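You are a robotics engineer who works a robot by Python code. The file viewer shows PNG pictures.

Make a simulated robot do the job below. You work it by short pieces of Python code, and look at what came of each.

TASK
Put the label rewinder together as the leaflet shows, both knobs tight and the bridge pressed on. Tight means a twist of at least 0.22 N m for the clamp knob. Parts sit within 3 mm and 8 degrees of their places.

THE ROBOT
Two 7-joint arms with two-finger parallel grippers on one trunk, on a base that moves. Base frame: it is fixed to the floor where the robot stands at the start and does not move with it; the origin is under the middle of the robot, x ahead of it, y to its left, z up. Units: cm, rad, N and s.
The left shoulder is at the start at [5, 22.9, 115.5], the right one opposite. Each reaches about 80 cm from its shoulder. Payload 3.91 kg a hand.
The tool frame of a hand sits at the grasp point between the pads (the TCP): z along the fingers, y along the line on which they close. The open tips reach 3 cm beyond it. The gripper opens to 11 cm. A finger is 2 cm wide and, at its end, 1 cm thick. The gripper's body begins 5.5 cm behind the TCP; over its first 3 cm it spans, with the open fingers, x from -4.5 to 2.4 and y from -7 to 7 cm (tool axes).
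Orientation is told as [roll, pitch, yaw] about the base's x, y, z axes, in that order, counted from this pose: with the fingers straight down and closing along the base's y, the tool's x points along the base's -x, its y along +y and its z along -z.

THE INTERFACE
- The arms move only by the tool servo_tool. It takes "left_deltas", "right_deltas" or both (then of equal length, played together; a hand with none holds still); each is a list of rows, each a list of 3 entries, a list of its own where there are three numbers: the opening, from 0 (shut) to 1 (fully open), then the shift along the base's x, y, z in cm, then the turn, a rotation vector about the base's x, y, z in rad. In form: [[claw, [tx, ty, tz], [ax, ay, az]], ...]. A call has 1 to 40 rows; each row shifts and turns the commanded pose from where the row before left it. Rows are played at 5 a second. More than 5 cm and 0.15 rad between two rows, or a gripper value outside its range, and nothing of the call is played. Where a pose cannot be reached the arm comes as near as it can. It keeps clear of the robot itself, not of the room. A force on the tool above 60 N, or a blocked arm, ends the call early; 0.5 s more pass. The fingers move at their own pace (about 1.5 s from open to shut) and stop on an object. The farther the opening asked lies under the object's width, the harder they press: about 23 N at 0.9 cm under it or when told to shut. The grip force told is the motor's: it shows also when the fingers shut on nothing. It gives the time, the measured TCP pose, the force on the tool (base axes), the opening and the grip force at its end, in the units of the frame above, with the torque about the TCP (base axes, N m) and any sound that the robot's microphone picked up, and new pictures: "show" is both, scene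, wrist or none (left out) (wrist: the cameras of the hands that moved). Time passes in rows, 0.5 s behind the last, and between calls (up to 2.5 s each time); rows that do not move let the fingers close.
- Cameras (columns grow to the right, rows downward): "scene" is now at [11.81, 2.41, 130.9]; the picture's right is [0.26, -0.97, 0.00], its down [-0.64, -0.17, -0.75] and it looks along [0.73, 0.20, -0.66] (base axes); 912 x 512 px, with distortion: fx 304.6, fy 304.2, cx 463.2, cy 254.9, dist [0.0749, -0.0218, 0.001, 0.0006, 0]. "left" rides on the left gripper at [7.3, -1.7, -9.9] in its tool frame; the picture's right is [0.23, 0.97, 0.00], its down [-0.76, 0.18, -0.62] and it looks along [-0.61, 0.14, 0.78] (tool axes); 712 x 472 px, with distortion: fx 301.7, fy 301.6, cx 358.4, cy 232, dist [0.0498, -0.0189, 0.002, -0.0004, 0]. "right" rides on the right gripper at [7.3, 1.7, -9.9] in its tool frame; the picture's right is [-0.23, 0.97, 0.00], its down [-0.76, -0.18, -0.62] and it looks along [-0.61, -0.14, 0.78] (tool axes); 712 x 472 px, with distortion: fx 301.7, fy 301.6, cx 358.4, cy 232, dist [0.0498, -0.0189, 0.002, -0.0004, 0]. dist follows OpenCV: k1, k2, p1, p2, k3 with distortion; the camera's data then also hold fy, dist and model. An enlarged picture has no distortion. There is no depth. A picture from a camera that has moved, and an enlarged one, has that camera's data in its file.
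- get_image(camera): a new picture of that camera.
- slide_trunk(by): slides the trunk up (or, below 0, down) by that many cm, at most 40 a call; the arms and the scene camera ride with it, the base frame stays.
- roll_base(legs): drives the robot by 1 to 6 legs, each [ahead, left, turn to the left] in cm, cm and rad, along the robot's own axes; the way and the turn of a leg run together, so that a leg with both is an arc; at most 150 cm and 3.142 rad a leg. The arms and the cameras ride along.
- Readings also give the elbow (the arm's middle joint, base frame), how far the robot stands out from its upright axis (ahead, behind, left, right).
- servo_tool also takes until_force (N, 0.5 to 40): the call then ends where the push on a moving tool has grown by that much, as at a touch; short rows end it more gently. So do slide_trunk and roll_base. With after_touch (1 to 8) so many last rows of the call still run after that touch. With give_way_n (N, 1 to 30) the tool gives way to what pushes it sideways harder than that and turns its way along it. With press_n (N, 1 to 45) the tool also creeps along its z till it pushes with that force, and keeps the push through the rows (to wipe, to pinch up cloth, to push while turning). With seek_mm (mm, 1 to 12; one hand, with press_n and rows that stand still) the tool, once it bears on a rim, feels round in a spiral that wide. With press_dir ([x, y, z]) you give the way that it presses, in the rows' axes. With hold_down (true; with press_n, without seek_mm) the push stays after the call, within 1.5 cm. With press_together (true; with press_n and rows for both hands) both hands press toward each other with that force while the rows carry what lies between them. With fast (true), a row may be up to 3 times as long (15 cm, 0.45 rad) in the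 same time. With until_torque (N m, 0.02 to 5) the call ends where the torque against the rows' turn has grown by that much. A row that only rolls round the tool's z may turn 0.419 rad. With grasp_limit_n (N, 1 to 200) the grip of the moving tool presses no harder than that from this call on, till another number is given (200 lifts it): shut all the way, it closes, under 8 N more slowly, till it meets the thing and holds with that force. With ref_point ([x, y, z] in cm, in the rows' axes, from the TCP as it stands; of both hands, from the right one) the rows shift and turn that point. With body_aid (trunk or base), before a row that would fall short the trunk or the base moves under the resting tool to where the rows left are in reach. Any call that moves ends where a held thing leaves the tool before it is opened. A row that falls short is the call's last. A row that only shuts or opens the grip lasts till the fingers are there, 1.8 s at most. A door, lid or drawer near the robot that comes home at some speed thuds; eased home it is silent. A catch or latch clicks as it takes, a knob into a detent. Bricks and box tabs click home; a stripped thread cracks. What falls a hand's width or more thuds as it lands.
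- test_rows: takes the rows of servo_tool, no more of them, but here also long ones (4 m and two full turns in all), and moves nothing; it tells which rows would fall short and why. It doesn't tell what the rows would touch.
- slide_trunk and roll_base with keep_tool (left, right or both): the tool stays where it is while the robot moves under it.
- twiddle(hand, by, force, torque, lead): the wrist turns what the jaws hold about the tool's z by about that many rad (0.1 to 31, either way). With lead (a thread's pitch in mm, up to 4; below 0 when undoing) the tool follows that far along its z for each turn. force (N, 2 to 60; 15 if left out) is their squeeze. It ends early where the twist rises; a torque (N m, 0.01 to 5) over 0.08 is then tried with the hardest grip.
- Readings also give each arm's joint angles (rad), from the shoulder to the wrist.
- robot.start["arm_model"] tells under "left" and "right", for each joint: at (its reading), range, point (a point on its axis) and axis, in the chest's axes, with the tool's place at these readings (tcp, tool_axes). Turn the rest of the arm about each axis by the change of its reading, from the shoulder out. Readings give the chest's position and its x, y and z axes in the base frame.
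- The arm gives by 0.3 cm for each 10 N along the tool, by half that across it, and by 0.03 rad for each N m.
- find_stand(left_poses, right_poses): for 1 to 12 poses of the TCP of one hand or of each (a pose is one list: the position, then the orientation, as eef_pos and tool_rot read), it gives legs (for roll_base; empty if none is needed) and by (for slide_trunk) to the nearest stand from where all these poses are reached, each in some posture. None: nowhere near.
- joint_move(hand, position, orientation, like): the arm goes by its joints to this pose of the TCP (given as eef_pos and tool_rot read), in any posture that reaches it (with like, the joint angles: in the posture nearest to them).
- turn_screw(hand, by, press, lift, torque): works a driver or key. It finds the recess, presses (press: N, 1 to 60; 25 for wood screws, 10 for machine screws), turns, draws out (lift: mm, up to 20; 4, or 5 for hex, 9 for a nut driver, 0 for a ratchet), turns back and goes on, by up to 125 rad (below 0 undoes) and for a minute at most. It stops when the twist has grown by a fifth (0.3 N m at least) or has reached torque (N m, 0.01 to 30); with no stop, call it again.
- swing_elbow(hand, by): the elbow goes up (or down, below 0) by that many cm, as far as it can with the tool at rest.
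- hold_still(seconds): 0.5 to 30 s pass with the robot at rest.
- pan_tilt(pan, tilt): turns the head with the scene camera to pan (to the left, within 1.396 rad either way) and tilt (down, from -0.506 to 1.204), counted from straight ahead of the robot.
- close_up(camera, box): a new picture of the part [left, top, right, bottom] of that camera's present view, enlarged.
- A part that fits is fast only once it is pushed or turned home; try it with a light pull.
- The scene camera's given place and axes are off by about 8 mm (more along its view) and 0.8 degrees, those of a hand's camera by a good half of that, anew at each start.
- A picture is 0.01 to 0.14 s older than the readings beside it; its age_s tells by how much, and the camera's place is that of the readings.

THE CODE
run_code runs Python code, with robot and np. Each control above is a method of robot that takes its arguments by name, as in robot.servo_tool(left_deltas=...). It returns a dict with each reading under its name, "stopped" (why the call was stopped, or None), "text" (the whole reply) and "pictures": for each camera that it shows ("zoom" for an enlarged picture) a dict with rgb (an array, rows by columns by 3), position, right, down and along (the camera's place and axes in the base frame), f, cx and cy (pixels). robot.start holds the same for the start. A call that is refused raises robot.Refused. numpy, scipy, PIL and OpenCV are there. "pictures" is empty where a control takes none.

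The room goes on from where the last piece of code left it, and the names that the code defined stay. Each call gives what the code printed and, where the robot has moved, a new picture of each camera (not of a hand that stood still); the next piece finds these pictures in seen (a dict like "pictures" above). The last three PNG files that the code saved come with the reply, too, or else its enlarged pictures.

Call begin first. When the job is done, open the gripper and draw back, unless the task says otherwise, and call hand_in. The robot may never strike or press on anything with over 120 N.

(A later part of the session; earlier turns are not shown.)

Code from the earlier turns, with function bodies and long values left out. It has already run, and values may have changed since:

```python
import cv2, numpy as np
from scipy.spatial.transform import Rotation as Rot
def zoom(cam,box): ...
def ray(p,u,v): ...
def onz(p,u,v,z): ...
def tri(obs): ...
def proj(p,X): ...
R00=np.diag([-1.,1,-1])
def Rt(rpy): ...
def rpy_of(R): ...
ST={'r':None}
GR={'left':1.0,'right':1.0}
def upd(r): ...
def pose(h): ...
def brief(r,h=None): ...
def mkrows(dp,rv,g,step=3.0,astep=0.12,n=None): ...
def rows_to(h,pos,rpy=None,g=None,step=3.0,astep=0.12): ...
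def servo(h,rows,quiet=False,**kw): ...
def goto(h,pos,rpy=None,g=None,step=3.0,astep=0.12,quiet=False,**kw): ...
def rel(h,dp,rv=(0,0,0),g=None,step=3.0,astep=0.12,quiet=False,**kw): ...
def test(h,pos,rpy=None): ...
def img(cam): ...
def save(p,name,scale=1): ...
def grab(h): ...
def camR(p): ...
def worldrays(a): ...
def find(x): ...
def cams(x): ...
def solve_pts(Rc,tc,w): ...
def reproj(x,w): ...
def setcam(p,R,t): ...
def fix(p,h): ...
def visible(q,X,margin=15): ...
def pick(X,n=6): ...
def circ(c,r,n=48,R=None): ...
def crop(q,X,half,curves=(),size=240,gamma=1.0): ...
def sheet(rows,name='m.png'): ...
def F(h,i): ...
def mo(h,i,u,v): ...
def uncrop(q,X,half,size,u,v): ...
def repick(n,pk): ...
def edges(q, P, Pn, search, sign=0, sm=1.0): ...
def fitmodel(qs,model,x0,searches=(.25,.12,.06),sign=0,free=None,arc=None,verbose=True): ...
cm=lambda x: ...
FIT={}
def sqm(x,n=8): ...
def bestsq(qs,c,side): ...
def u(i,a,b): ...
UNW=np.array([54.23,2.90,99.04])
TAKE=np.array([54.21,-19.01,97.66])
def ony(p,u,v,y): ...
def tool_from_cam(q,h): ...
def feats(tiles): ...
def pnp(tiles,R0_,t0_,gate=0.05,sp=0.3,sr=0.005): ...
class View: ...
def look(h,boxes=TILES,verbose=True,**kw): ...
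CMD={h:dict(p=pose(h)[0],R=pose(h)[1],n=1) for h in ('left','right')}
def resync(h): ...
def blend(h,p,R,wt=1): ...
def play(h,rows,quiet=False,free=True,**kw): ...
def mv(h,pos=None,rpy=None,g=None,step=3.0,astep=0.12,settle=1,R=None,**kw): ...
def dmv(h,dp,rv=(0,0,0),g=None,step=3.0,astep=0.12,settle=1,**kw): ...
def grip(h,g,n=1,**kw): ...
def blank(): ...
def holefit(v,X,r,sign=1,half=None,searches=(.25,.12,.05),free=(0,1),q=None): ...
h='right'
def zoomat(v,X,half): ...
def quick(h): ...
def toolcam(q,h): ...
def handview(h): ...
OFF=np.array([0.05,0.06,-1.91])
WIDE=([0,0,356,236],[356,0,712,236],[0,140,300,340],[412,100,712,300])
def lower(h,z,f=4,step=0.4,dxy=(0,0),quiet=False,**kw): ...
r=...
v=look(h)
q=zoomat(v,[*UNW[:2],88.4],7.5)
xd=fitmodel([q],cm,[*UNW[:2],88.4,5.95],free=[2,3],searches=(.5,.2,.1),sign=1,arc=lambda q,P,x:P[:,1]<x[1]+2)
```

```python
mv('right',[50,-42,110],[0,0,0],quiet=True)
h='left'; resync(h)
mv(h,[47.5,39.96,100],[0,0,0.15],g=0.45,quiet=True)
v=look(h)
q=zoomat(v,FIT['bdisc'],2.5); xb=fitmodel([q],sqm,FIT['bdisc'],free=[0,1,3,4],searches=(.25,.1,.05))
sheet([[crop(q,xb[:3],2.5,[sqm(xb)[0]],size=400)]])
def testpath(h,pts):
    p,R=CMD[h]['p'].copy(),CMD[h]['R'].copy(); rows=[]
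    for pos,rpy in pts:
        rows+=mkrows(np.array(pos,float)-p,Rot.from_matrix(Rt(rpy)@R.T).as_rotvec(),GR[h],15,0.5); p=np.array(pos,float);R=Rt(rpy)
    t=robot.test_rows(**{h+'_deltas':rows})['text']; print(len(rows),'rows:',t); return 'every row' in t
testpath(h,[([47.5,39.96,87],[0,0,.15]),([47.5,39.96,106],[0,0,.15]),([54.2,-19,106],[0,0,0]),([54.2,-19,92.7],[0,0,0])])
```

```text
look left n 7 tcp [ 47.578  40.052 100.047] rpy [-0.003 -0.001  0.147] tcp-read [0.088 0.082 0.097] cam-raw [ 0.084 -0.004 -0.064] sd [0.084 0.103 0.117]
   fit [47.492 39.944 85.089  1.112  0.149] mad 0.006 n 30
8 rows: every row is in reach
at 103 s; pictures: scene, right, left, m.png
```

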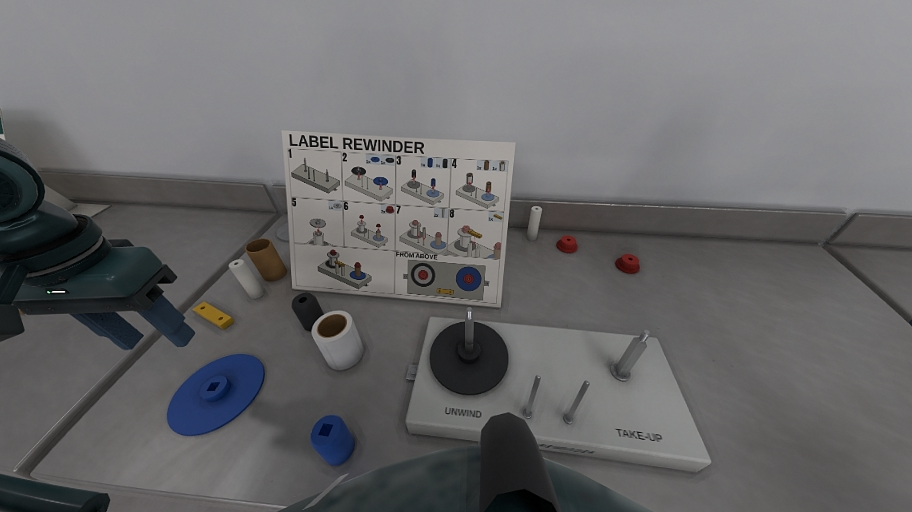

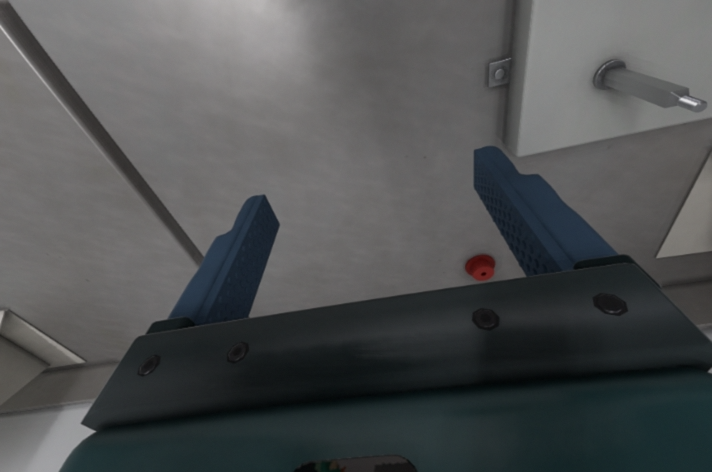

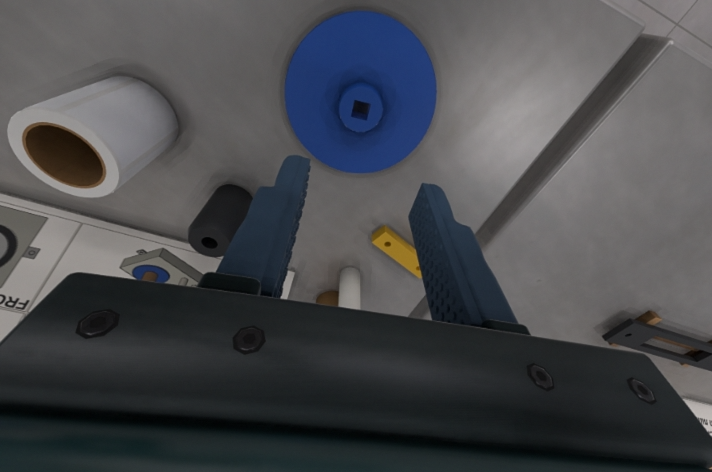

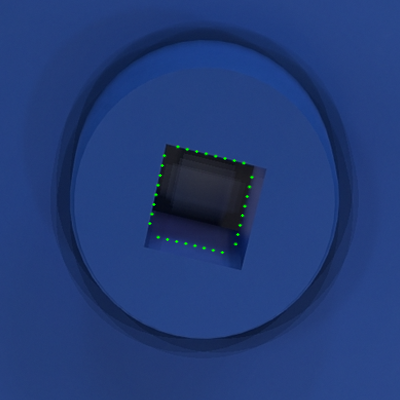

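```python
mv(h,[47.52,39.97,89.5],[0,0,0.15],quiet=True)
v=quick(h); q=zoomat(v,FIT['bdisc'],2.5)
xh=fitmodel([q],cm,[47.52,39.97,85.09,1.65],free=[0,1],searches=(.25,.12,.05),arc=lambda q,P,x:P[:,0]>x[0]-.8)
xb=fitmodel([q],sqm,[xh[0],xh[1],85.09,1.3,.15],free=[0,1,3,4],searches=(.08,.05,.03)); print('hole-tcp',xb[:3]-v.p, v.p, CMD[h]['p'])
im1=crop(q,xb[:3],2.5,[sqm(xb)[0],cm(xh)],size=400)
if np.linalg.norm((xb[:3]-v.p)[:2])<0.3:
    lower(h,87.03,f=3); grip(h,0.0,n=2)
    dmv(h,[0,0,4],step=1.0)
    hv=handview(h); q=zoomat(hv,[0,0,-1.93],2.5)
    xh=fitmodel([q],cm,[0,0,-1.93,1.65],free=[0,1],searches=(.25,.12,.05),arc=lambda q,P,x:P[:,0]>x[0]+.5)
    xs=fitmodel([q],sqm,[xh[0],xh[1],-1.93,1.3,0],free=[0,1,3,4],searches=(.08,.05,.03))
    sheet([[im1,crop(q,xs[:3],2.5,[sqm(xs)[0],cm(xh)],size=400)]])
else: sheet([[im1]])
```

```text
fit [47.353 39.962 85.09   1.65 ] mad 0.004 n 28
   fit [47.383 39.981 85.09   1.258  0.148] mad 0.001 n 27
hole-tcp [-0.068  0.096 -4.429] [47.452 39.885 89.519] [47.517 39.943 89.507]
left pos [47.47, 40.04, 86.96] rot [-0.002, -0.001, 0.148] F [0.5, 0.9, 0.0] T [0.02, 0.05, 0.02] open 4.93 grip 0.2
left pos [47.48, 40.04, 86.96] rot [-0.002, -0.002, 0.148] F [0.0, 0.3, 1.0] T [0.01, -0.02, -0.03] open 3.3 grip 22.7
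left pos [47.44, 40.15, 91.15] rot [-0.002, -0.002, 0.148] F [-1.3, 0.1, -0.3] T [-0.02, -0.04, -0.01] open 3.3 grip 23.0
   fit [-0.176 -0.045 -1.93   1.65 ] mad 0.005 n 19
   fit [-0.127 -0.036 -1.93   1.25  -0.001] mad 0.001 n 32
at 108 s; pictures: scene, left, m.png
```

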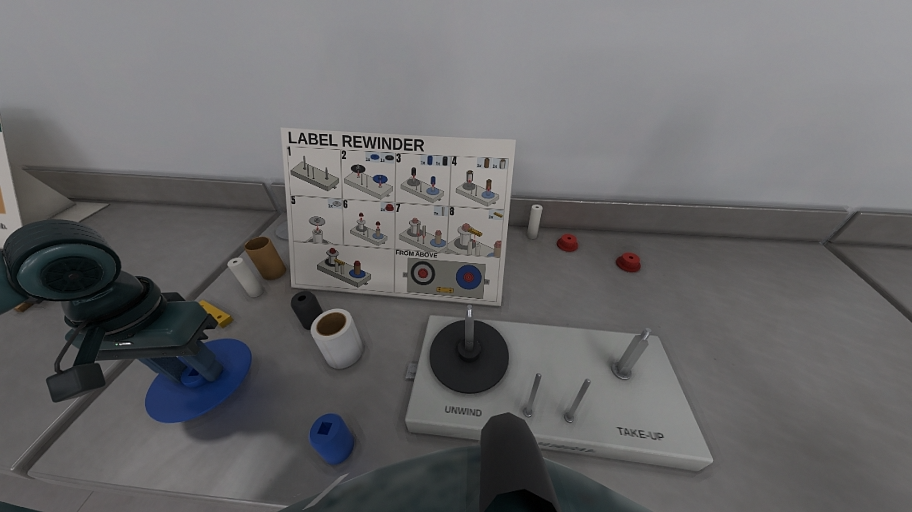

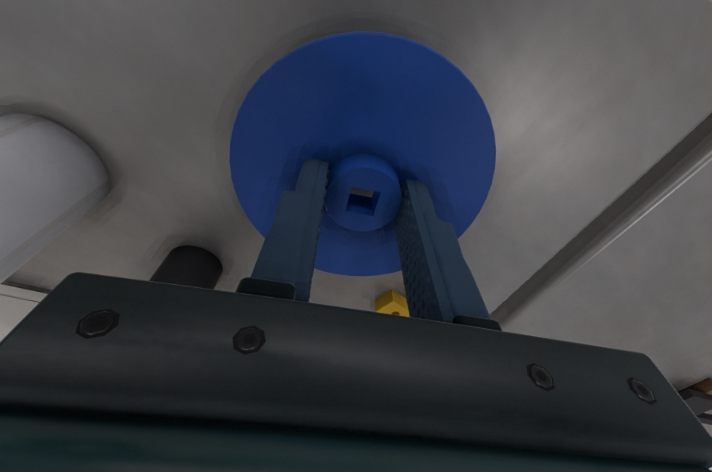

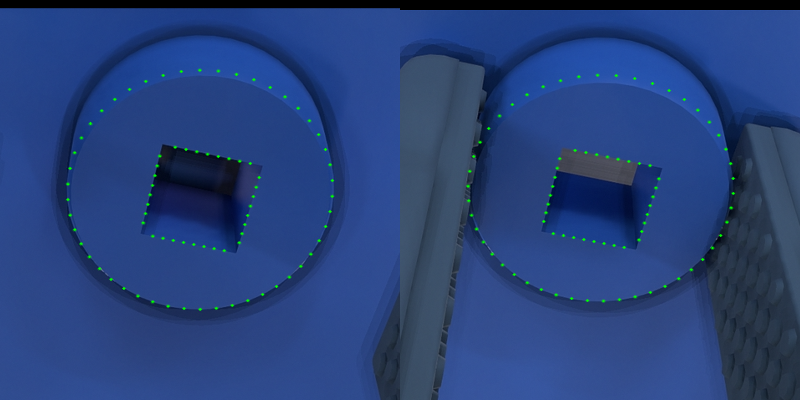

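```python
OFF=np.array([-0.11,-0.036,-1.93])
mv(h,[48,39,106],[0,0,0.15],quiet=True); mv(h,[TAKE[0]-OFF[0],TAKE[1]-OFF[1],106],[0,0,-0.005],quiet=True); mv(h,[TAKE[0]-OFF[0],TAKE[1]-OFF[1],101.9])
v=look(h,WIDE); print('hole',v.p+v.Rt@R00@OFF,'target',TAKE,'cmd',CMD[h]['p'],ST['r']['left_elbow'])
save(zoom('scene',[560,240,740,390]),'m.png')
```

```text
left pos [54.38, -18.87, 101.98] rot [0.004, -0.003, -0.002] F [0.4, 0.3, -1.1] T [0.03, 0.02, -0.02] open 3.3 grip 23.0
look left n 13 tcp [ 54.313 -18.809 101.937] rpy [ 0.003 -0.002 -0.003] tcp-read [-0.067  0.061 -0.043] cam-raw [-0.038  0.214  0.005] sd [0.1   0.077 0.079]
hole [ 54.207 -18.839 100.007] target [ 54.21 -19.01  97.66] cmd [ 54.329 -18.959 101.911] [51.31, 11.03, 120.59]
at 115 s; pictures: scene, left, m.png
```

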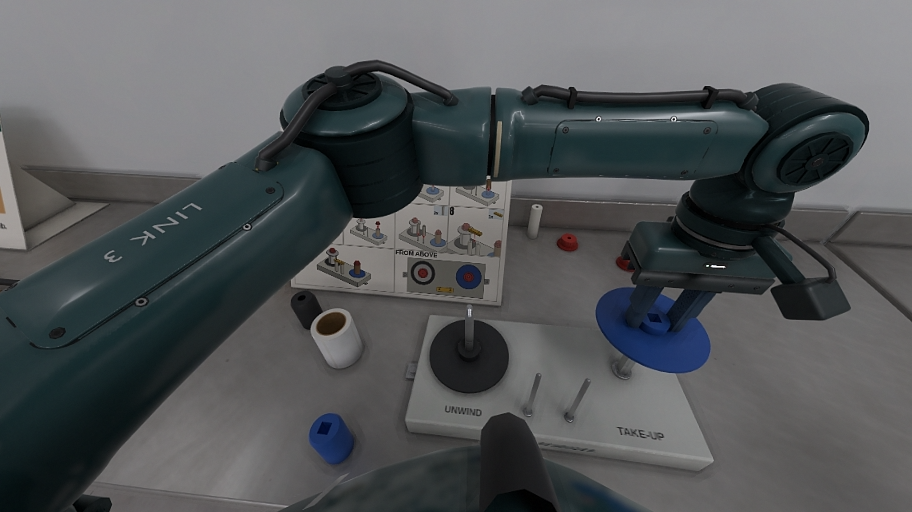

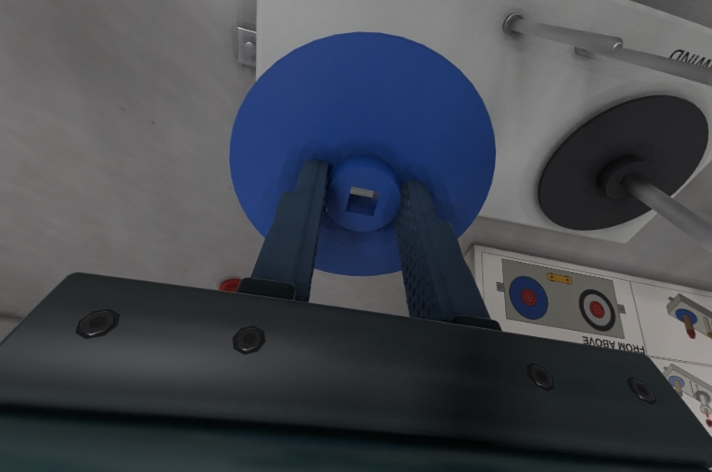

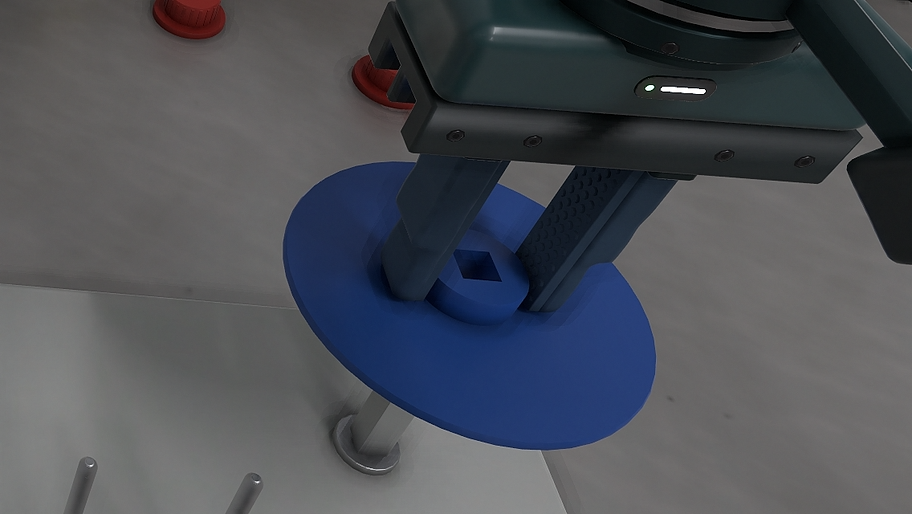

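```python
r=lower(h,101.5,dxy=(0,-.08),quiet=True)
r=lower(h,99.6,step=.3)
hv=handview(h); q=zoomat(hv,OFF,2.0)
xs=fitmodel([q],sqm,[*OFF,1.25,0],free=[0,1,4],searches=(.06,.03))
zt=TAKE[2]-pose(h)[0][2]
xt=fitmodel([q],cm,[OFF[0],OFF[1],zt,.29],free=[0,1],searches=(.12,.06,.03),sign=-1)
sheet([[crop(q,xs[:3],1.5,[sqm(xs)[0],cm(xt)[::3]],size=500)]])
```

```text
left pos [54.38, -19.01, 99.71] rot [0.004, -0.003, -0.002] F [-0.2, 1.3, -0.6] T [-0.03, -0.01, 0.0] open 3.3 grip 23.0
   fit [-0.118 -0.033 -1.93   1.25  -0.   ] mad 0.001 n 32
   fit [-0.14  -0.089 -2.05   0.29 ] mad 0.006 n 43
at 118 s; pictures: scene, left, m.png
```

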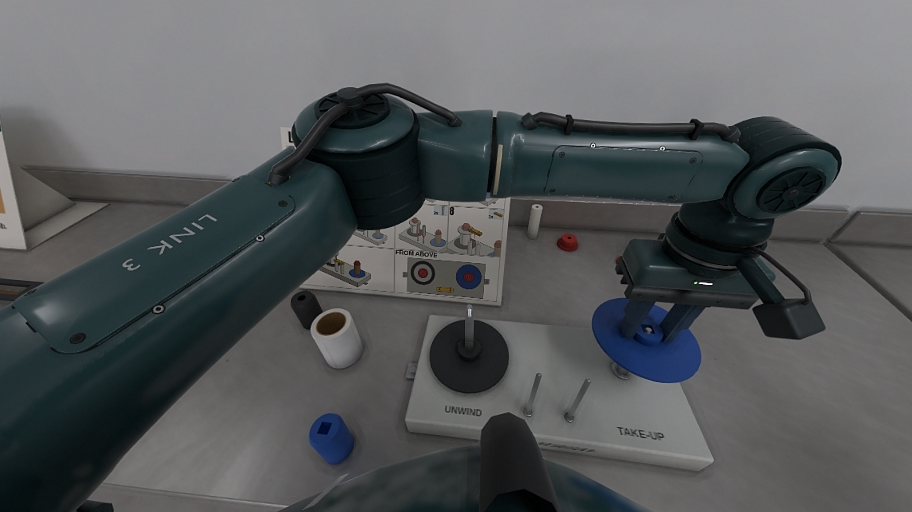

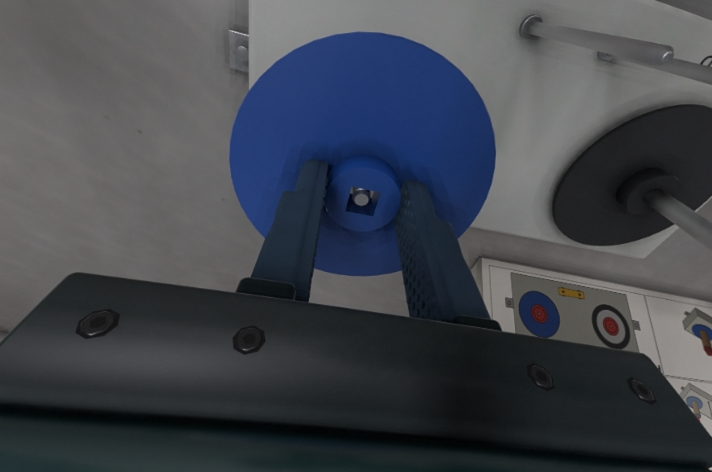

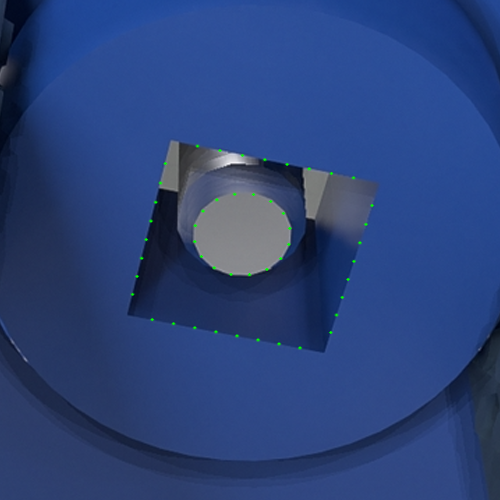

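```python
r=lower(h,99.2,dxy=(-.02,-.05),quiet=True,f=6)
r=lower(h,97.0,step=.25,f=6)
if not r['stopped']: r=lower(h,92.8,step=.4,f=6)
```

```text
left pos [54.26, -19.1, 97.1] rot [0.002, 0.003, -0.002] F [-1.7, -0.6, 1.5] T [0.01, 0.06, 0.03] open 3.3 grip 22.8
left pos [54.39, -19.07, 92.95] rot [0.002, 0.001, -0.002] F [-3.8, 0.0, 0.2] T [0.01, 0.09, 0.02] open 3.3 grip 22.9
at 123 s; pictures: scene, left
```

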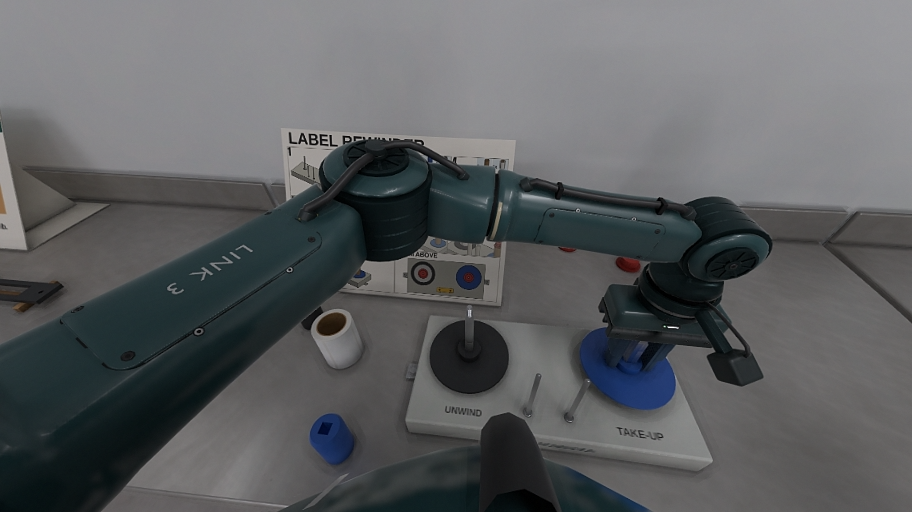

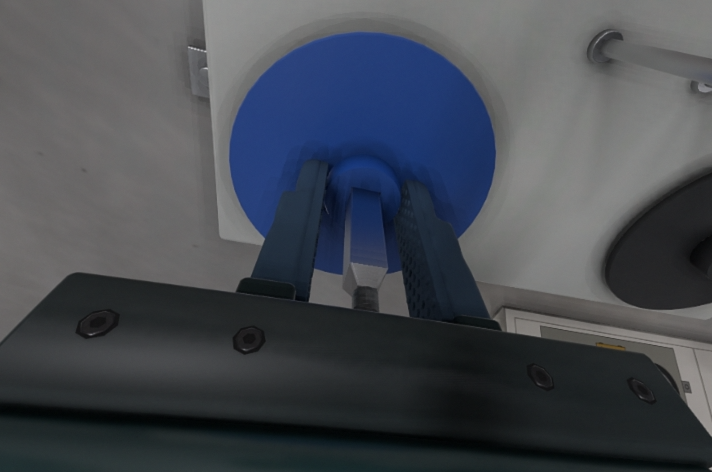

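```python
dmv(h,[-.07,0,-.1],quiet=True,free=False)
grip(h,0.40,n=3)
mv(h,[TAKE[0],TAKE[1],106],quiet=True)
mv(h,[50,-10,107],g=0.9,quiet=True)
v=look(h)
q=zoomat(v,[*TAKE[:2],88.2],7.5); xd=fitmodel([q],cm,[*TAKE[:2],88.2,5.98],free=[2,3],searches=(.5,.2,.1),sign=1,arc=lambda q,P,x:P[:,0]<x[0]+1)
sheet([[crop(q,xd[:3],7.5,[cm(xd),cm([*xd[:2],xd[2]+1.22,1.65])],size=600,gamma=.7)]])
```

```text
left pos [54.4, -19.1, 92.89] rot [0.002, -0.003, -0.001] F [0.3, 0.2, 0.7] T [0.04, 0.02, 0.02] open 4.41 grip 0.0
look left n 87 tcp [ 50.09   -9.966 107.163] rpy [-0.001  0.004 -0.002] tcp-read [-0.     0.094  0.073] cam-raw [0.016 0.124 0.018] sd [0.025 0.03  0.012]
   fit [ 54.21  -19.01   88.052   5.951] mad 0.023 n 23
at 128 s; pictures: scene, left, m.png
```

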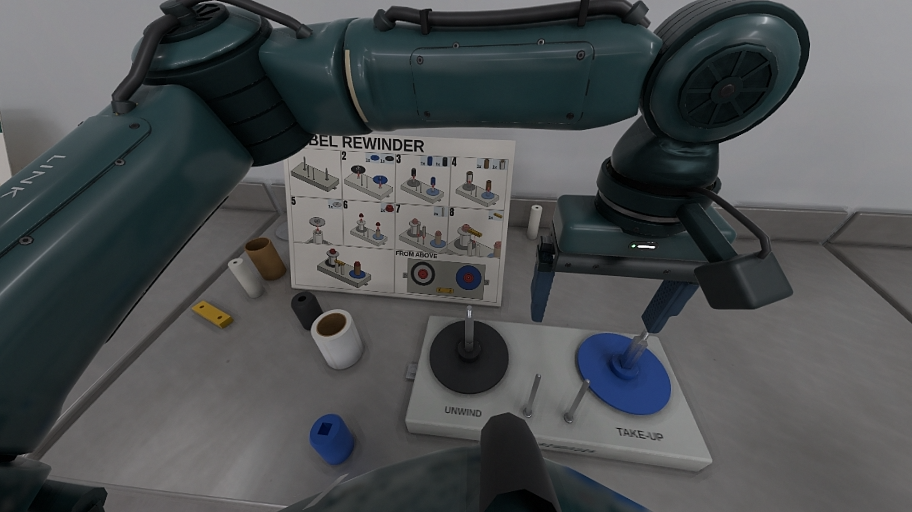

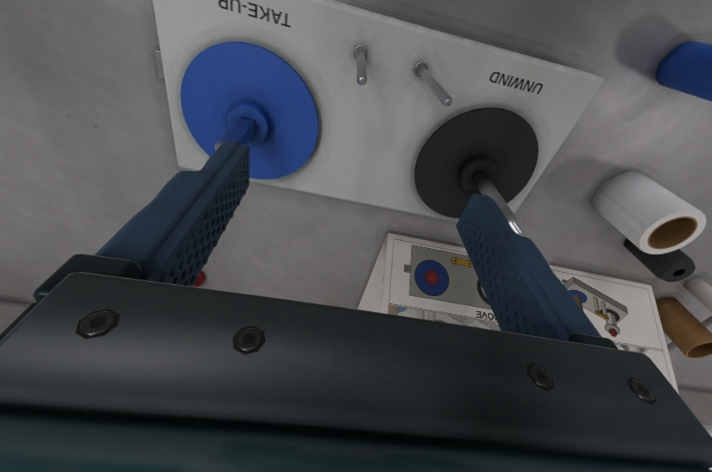

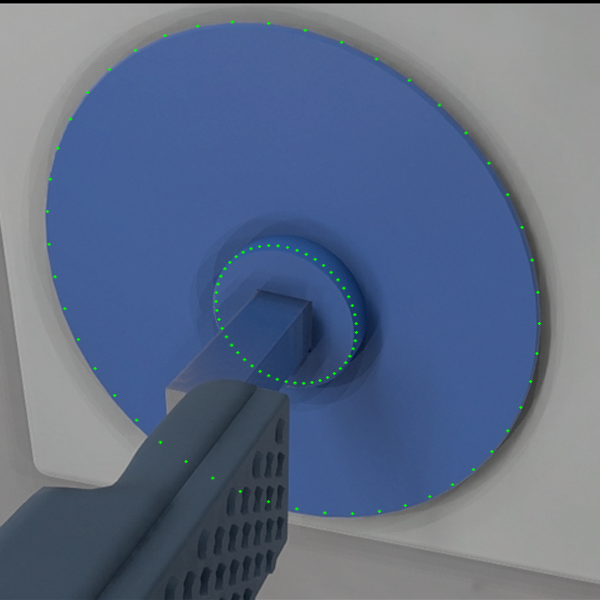

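```python
B=FIT['bsleeve']
ok=testpath(h,[([48,19,107],[0,0,-.036]),([41.84,18.97,98],[0,0,-.036]),([41.84,18.97,89.2],[0,0,-.036]),([43,18.97,98],[0,0,-.036]),([50,18,108],[0,0,0]),([54.2,-19,108],[0,0,0]),([54.2,-19,95],[0,0,0])])
if ok:
    mv(h,[48,19,107],[0,0,-.036],g=.55,quiet=True); mv(h,[41.84,18.97,98],quiet=True); mv(h,[41.84,18.97,94])
    v=quick(h); q=zoomat(v,B,2.8)
    xb=fitmodel([q],sqm,[*B[:3],1.25,-.036],free=[0,1,4],searches=(.2,.1,.04)); print('hole-tcp',xb[:3]-v.p, v.p, CMD[h]['p'])
    sheet([[crop(q,xb[:3],2.8,[sqm(xb)[0]],size=400)]])
```

```text
10 rows: left hand would fall short: row 3, 4, 5 (row 3: joint 4 at its end (1 is at the shoulder); short by 4.9 cm and 0.0 rad; another posture of the arm reaches the last pose; with body_aid the robot looks for a place from which the rows are in reach)
at 128 s; pictures: scene
```

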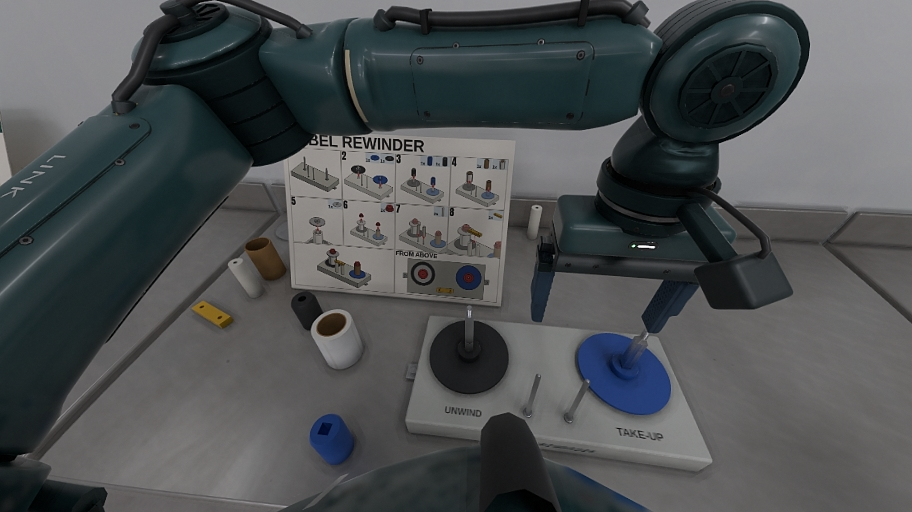

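```python
K=FIT['ksleeve']
ok=testpath(h,[([56,10,108],[0,0,0]),([60.65,31.83,104],[0,0,0]),([60.65,31.83,89.2],[0,0,0]),([60.65,31.83,108],[0,0,0]),([54.2,2.9,108],[0,0,0]),([54.2,2.9,95],[0,0,0])])
if ok:
    mv(h,[56,10,108],[0,0,0],g=.55,quiet=True); mv(h,[60.65,31.83,104],quiet=True); v=look(h); blend(h,v.p,v.Rt,3); mv(h,[60.65,31.83,94])
    v=look(h); xk,q=holefit(v,K,.625,free=(0,1,3),half=2.8); print('hole-tcp',xk[:3]-v.p, v.p, CMD[h]['p'])
    sheet([[crop(q,xk[:3],2.8,[cm(xk)],size=400,gamma=.6)]])
```

```text
10 rows: every row is in reach
look left n 128 tcp [ 60.634  31.754 104.034] rpy [-0.003  0.004 -0.002] tcp-read [-0.046  0.084  0.004] cam-raw [-0.007 -0.02   0.056] sd [0.044 0.021 0.027]
left pos [60.71, 31.97, 94.08] rot [-0.002, 0.004, -0.003] F [0.2, 0.3, 0.6] T [0.02, -0.01, -0.01] open 6.02 grip 0.1
look left n 10 tcp [60.723 31.779 94.162] rpy [ 0.     0.004 -0.001] tcp-read [ 0.013 -0.191  0.082] cam-raw [ 0.086 -0.164  0.07 ] sd [0.085 0.043 0.05 ]
   fit [60.657 31.813 89.857  0.63 ] mad 0.003 n 48
hole-tcp [-0.066  0.034 -4.306] [60.723 31.779 94.162] [60.657 31.846 94.009]
at 133 s; pictures: scene, left, m.png
```

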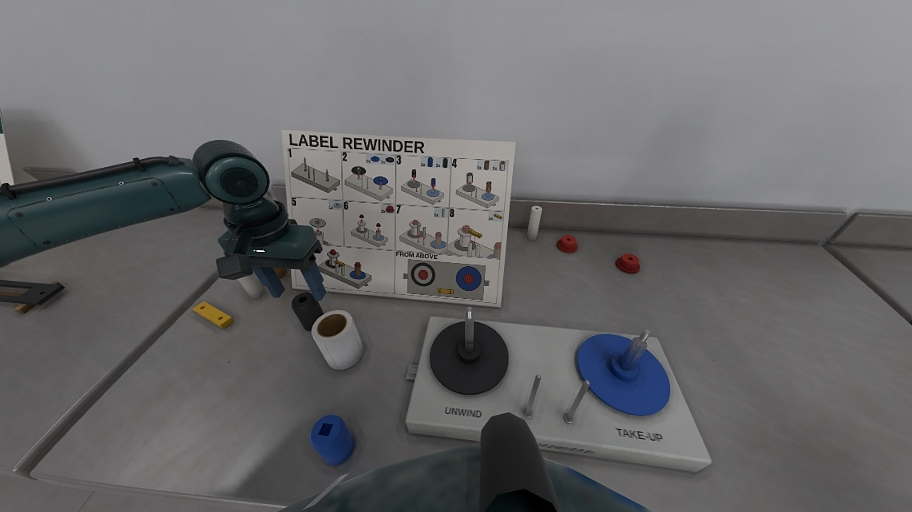

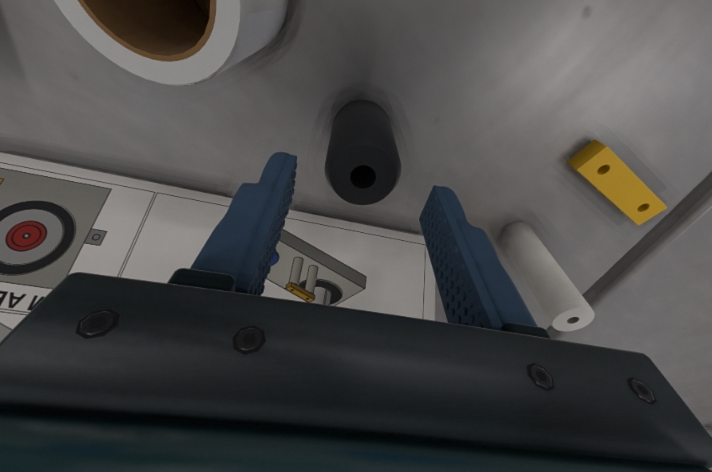

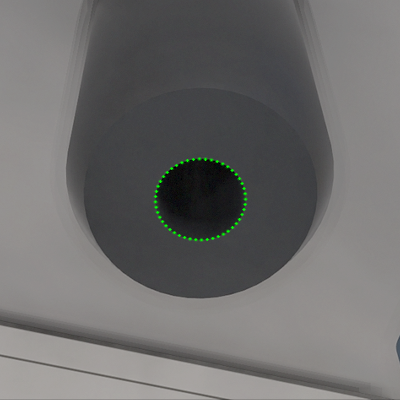

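```python
r=lower(h,89.3,f=4,step=.8,dxy=(-.03,0))
if not r['stopped']:
    grip(h,0.0,n=2); zt=89.86-(pose(h)[0][2]+CMD[h]['p'][2])/2
    dmv(h,[0,0,5],step=1.5)
    hv=handview(h); xo,q=holefit(hv,[0,0,zt],.625,free=(0,1,3),half=2.8)
    sheet([[crop(q,xo[:3],2.8,[cm(xo)],size=400,gamma=.6)]])
```

```text
left pos [60.57, 31.84, 89.47] rot [-0.002, 0.004, -0.003] F [-0.3, 0.4, 0.6] T [0.01, -0.01, -0.02] open 6.02 grip 0.1
left pos [60.61, 31.99, 89.45] rot [-0.002, 0.003, 0.004] F [-0.1, -0.1, 0.5] T [-0.01, 0.01, 0.0] open 3.82 grip 22.8
left pos [60.64, 32.0, 94.36] rot [-0.002, 0.003, 0.004] F [-0.7, -0.2, -0.1] T [0.0, 0.01, 0.0] open 3.82 grip 22.8
   fit [-0.084 -0.029  0.485  0.62 ] mad 0.002 n 48
at 138 s; pictures: scene, left, m.png
```

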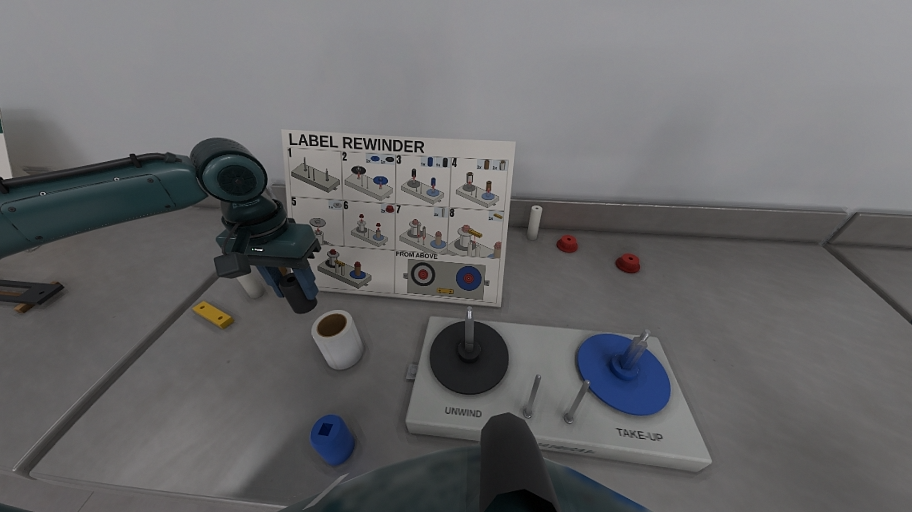

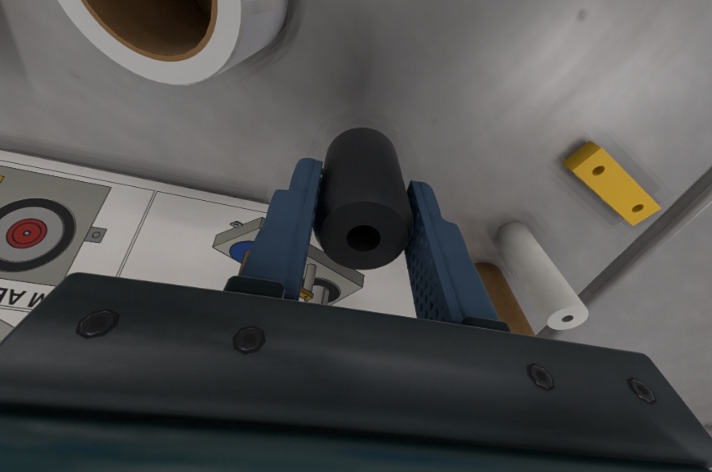

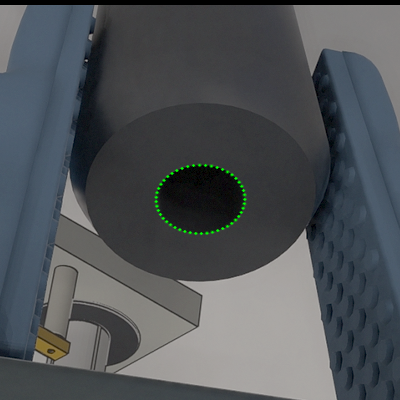

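```python
OFF=np.array([-0.05,-0.03,0.485])
def align(h,OFF,T,z,rpy=(0,0,0),boxes=None,tol=0.06):
    R=Rt(rpy)@R00; tgt=np.array([T[0],T[1],0])-R@np.array([OFF[0],OFF[1],0]); tgt[2]=z
    mv(h,tgt,rpy,quiet=True,step=1.5)
    v=look(h,boxes or WIDE)
    pe=v.p if v.n>=30 else (v.p+v.read[0]+CMD[h]['p'])/3
    e=(np.array(T[:3])-(pe+v.Rt@R00@np.array(OFF)))[:2]; print('  err to target',e,'cmd',CMD[h]['p'])
    return v,e
mv(h,[60,31,108],[0,0,0],quiet=True); mv(h,[54.3,2.93,108],quiet=True)
v,e=align(h,OFF,UNW,106.0)
if np.linalg.norm(e)<.3:
    r=lower(h,105.3,dxy=e,quiet=True)
    r=lower(h,101.5,step=.3)
    if not r['stopped']: r=lower(h,94.9,step=.5,f=5)
```

```text
look left n 28 tcp [ 54.245   2.98  105.993] rpy [ 0.005 -0.006  0.004] tcp-read [ 0.055 -0.02  -0.157] cam-raw [-0.014  0.045 -0.053] sd [0.149 0.067 0.147]
  err to target [ 0.048 -0.04 ] cmd [ 54.27    2.938 106.017]
left pos [54.41, 2.92, 103.14] rot [-0.002, 0.004, 0.002] F [-2.1, -0.7, 0.0] T [-0.02, 0.15, 0.0] open 3.81 grip 22.4
  >> stopped in row 10 (left hand): the force on the tool changed by as much as was asked; the commanded pose now lies on the row's line, as far along as the tool got
at 146 s; pictures: scene, left, 394_zoom.png, 395_zoom.png, 396_zoom.png
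```

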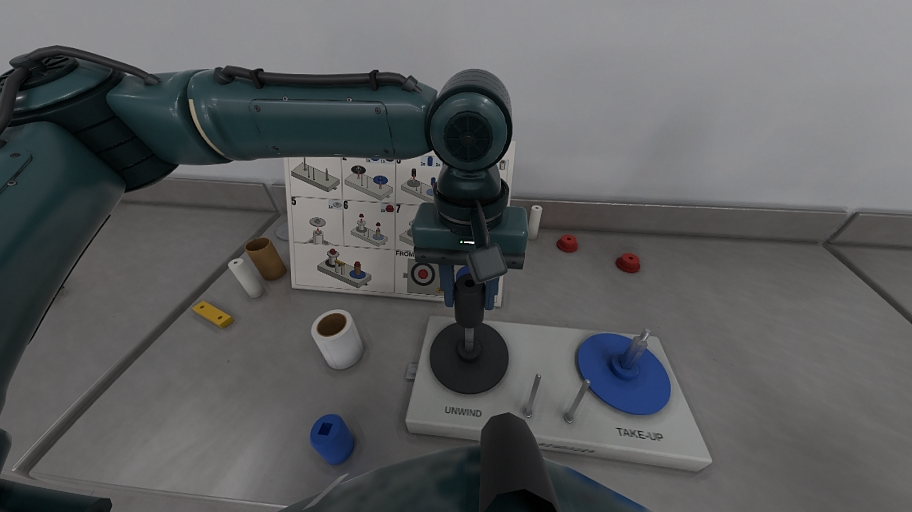

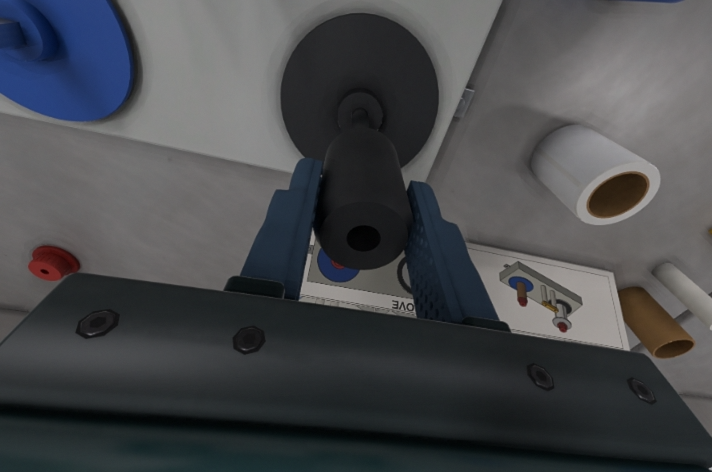

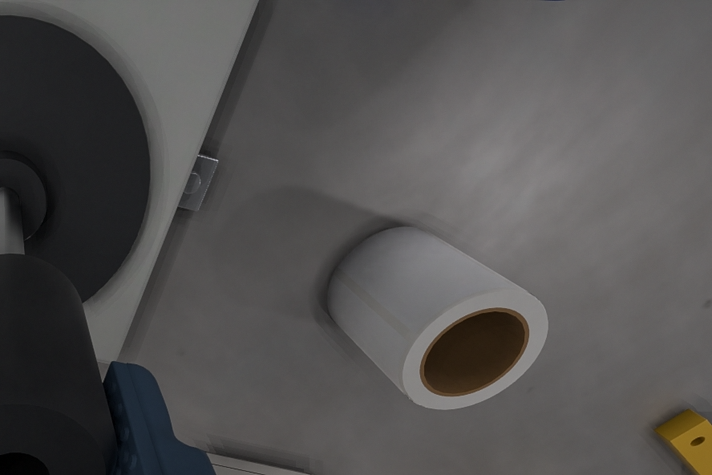

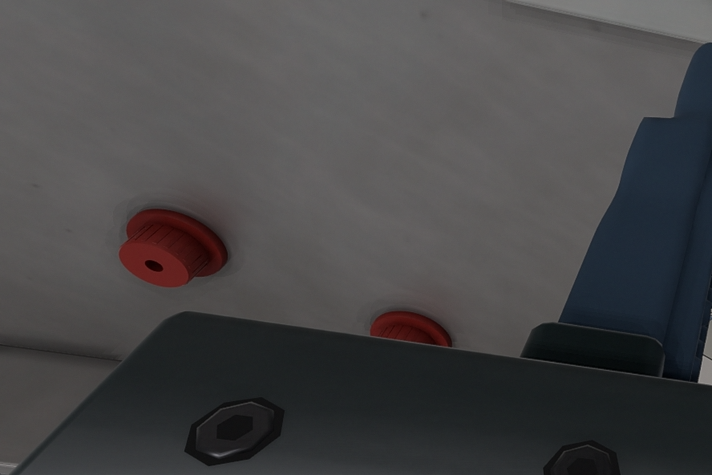

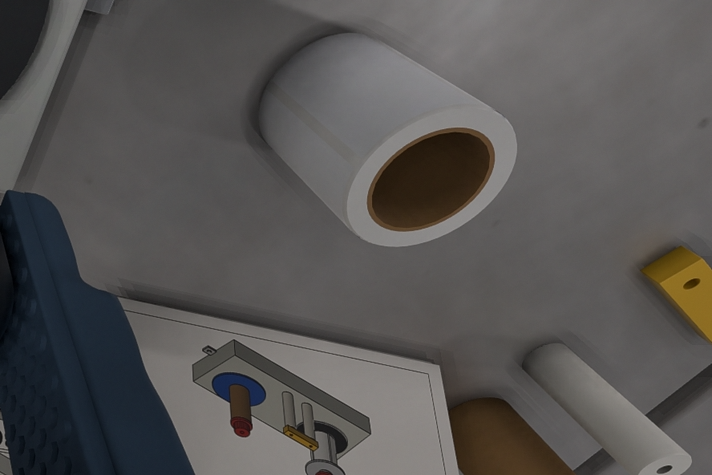

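```python
def ft(h,n=4):
    Fs=[];Ts=[]
    for i in range(n):
        r=upd(robot.hold_still(seconds=0.5)); Fs.append(r.get(h+'_mean force',r[h+'_wrist_force'])); Ts.append(r[h+'_ft_torque'])
    return np.mean(Fs,0),np.mean(Ts,0)
r=lower(h,103.0,dxy=(-.13,-.01),f=5,quiet=True)
r=lower(h,101,step=.25,f=5)
if not r['stopped']: r=lower(h,94.9,step=.5,f=5)
print(ft(h,2))
```

```text
left pos [54.3, 2.8, 100.96] rot [0.001, 0.0, 0.003] F [0.3, -0.1, -0.8] T [-0.02, -0.03, 0.0] open 3.81 grip 23.1
left pos [54.3, 2.89, 95.46] rot [0.001, 0.0, 0.003] F [-0.7, 1.5, 0.6] T [0.0, 0.0, 0.01] open 3.82 grip 23.1
  >> stopped in row 13 (left hand): the force on the tool changed by as much as was asked; the commanded pose now lies on the row's line, as far along as the tool got
(array([ 0.43, -0.26,  0.34]), array([-0.01, -0.01, -0.03]))
at 153 s; pictures: scene, left
```

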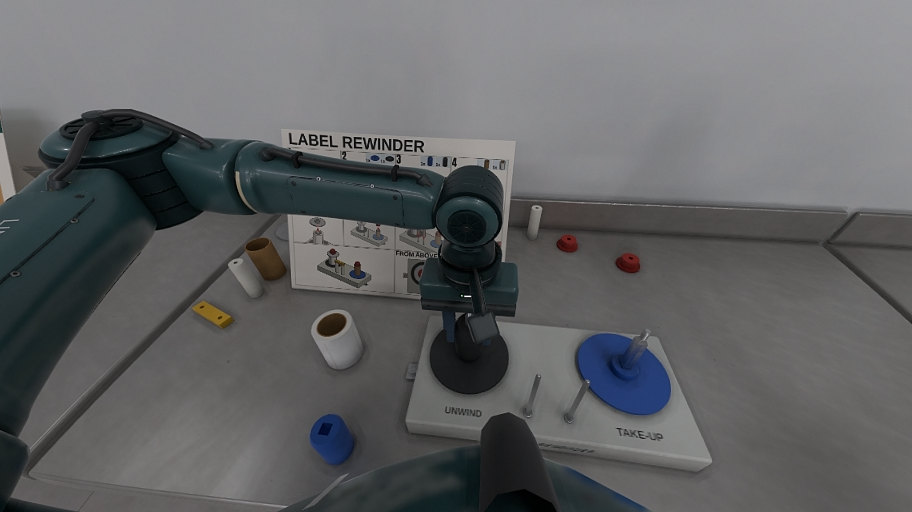

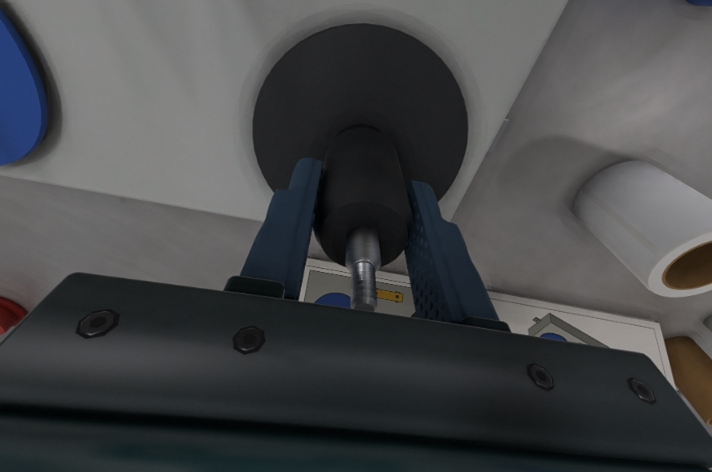

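```python
grip(h,0.52,n=2,quiet=True)
mv(h,[UNW[0],UNW[1],107],quiet=True); mv(h,[56,25,108],quiet=True); mv(h,[54,50,108],quiet=True)
h='right'
ok=testpath(h,[([50,-10,108],[0,0,0]),([44,19,106],[0,0,-.036]),([41.84,18.97,98],[0,0,-.036]),([41.84,18.97,89.2],[0,0,-.036]),([41.84,18.97,98],[0,0,-.036]),([46,18,108],[0,0,0]),([54.2,-19,108],[0,0,0]),([54.2,-19,95],[0,0,0])])
```

```text
13 rows: every row is in reach
at 159 s; pictures: scene, left
```

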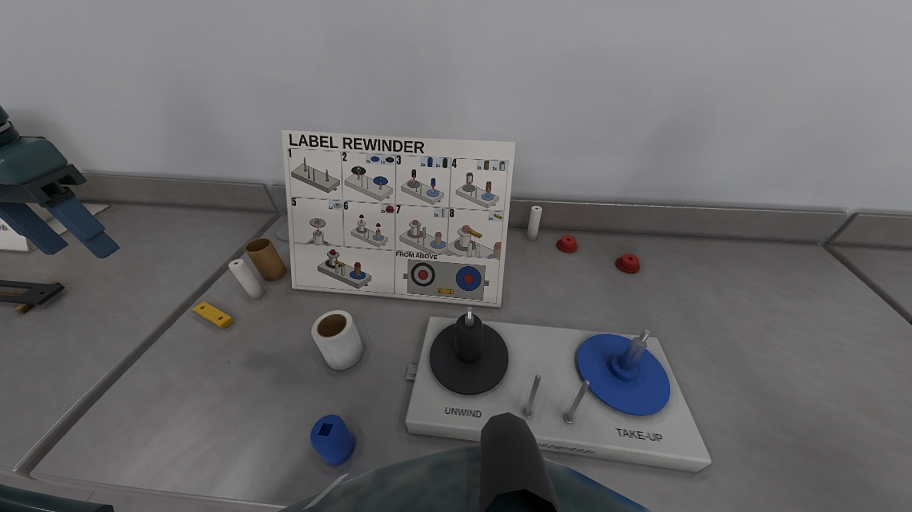

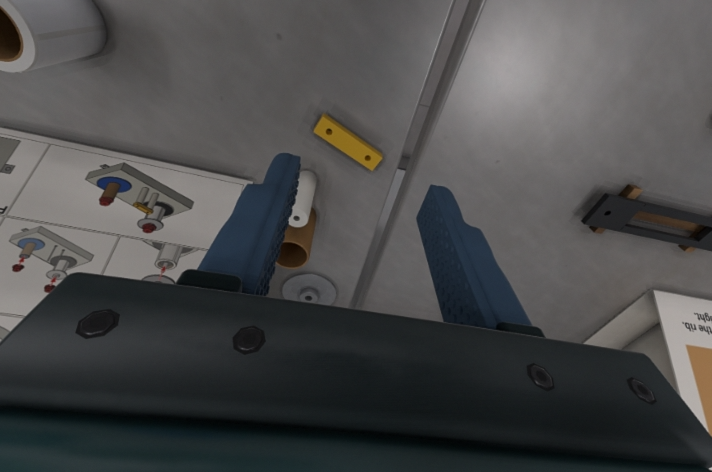

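```python
mv(h,[50,-10,108],[0,0,0],g=.55,quiet=True); mv(h,[44,19,106],[0,0,-.036],quiet=True); v=look(h)
if v.n>30: blend(h,v.p,v.Rt,3)
mv(h,[41.84,18.97,98],quiet=True); mv(h,[41.84,18.97,94]); print(ST['r']['right_elbow'])
v=quick(h); q=zoomat(v,B,2.8)
xb=fitmodel([q],sqm,[*B[:3],1.25,-.036],free=[0,1,4],searches=(.2,.1,.04)); print('hole-tcp',xb[:3]-v.p, v.p, CMD[h]['p'])
sheet([[crop(q,xb[:3],2.8,[sqm(xb)[0]],size=400)]])
```

```text
look right n 57 tcp [ 43.988  18.994 106.005] rpy [ 0.004 -0.001 -0.035] tcp-read [0.138 0.004 0.005] cam-raw [ 0.192 -0.14   0.046] sd [0.04  0.018 0.029]
right pos [41.83, 18.99, 93.89] rot [0.006, -0.001, -0.036] F [0.1, 0.0, 0.0] T [-0.01, -0.03, -0.02] open 6.07 grip 0.0
[50.16, -8.88, 121.15]
   fit [41.795 19.011 89.852  1.25  -0.039] mad 0.007 n 32
hole-tcp [-0.095  0.082 -3.983] [41.889 18.929 93.835] [41.839 18.972 93.988]
at 166 s; pictures: scene, right, m.png
```

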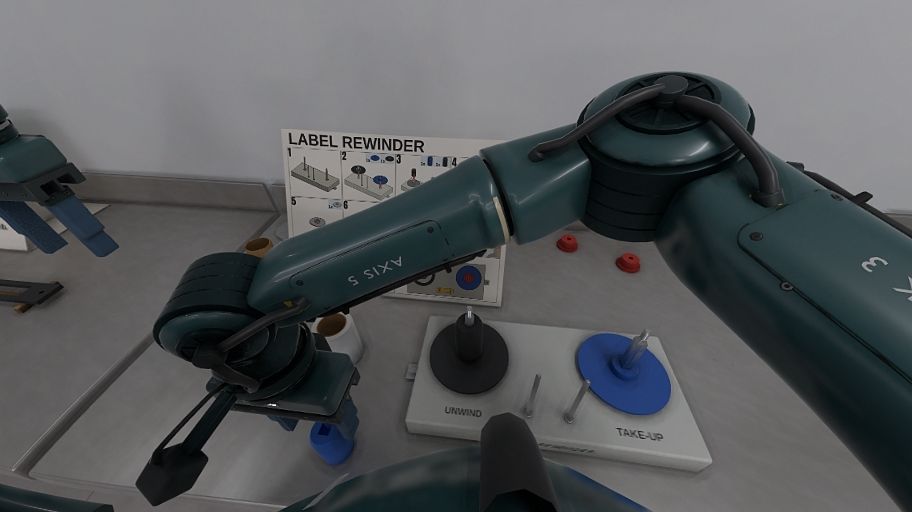

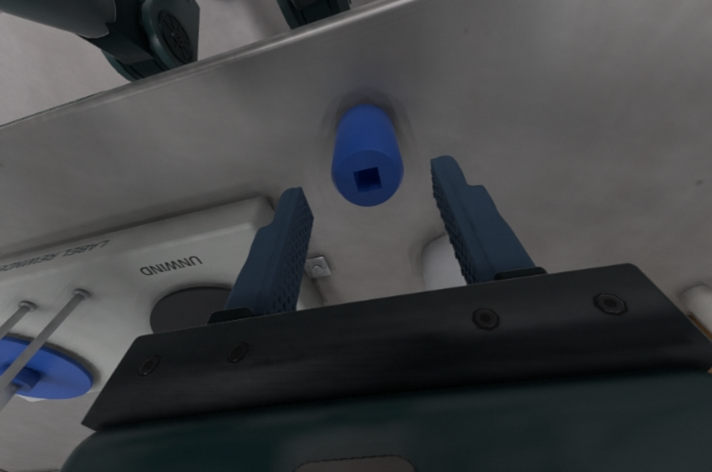

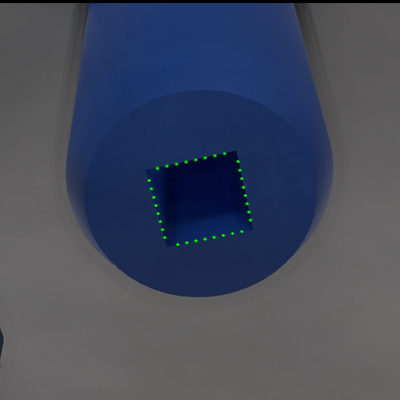

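```python
r=lower(h,89.35,f=4,step=.8,dxy=(-.03,0))
if not r['stopped']:
    grip(h,0.0,n=2); zt=89.86-(pose(h)[0][2]+CMD[h]['p'][2])/2
    dmv(h,[0,0,8],step=1.5)
    hv=handview(h); q=zoomat(hv,[0,0,zt],2.8); xs=fitmodel([q],sqm,[0,0.05,zt,1.25,0],free=[0,1,4],searches=(.2,.1,.04))
    im1=crop(q,xs[:3],2.8,[sqm(xs)[0]],size=400)
    OFF=xs[:3].copy()
    mv(h,[46,18,108],[0,0,0],quiet=True); mv(h,[54.2,-19,108],quiet=True)
    v,e=align(h,OFF,TAKE,104.5,rpy=(0,0,-xs[4]-.004))
    sheet([[im1]])
```

```text
right pos [41.87, 18.94, 89.36] rot [0.006, -0.001, -0.036] F [-0.5, 1.0, -0.4] T [-0.02, -0.02, 0.01] open 6.07 grip 0.0
right pos [41.9, 18.95, 89.37] rot [0.004, -0.002, -0.038] F [-0.8, -0.7, 0.6] T [-0.01, -0.01, -0.02] open 3.82 grip 22.7
right pos [41.82, 19.04, 97.34] rot [0.006, -0.004, -0.034] F [-0.5, -0.1, -0.1] T [-0.02, -0.03, -0.02] open 3.82 grip 23.1
   fit [-0.076  0.059  0.5    1.25  -0.   ] mad 0.006 n 32
look right n 34 tcp [ 54.313 -18.938 104.479] rpy [-0.003  0.002  0.   ] tcp-read [0.033 0.152 0.039] cam-raw [0.003 0.048 0.129] sd [0.058 0.07  0.047]
  err to target [-0.028 -0.133] cmd [ 54.285 -19.072 104.493]
at 177 s; pictures: scene, right, m.png
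```

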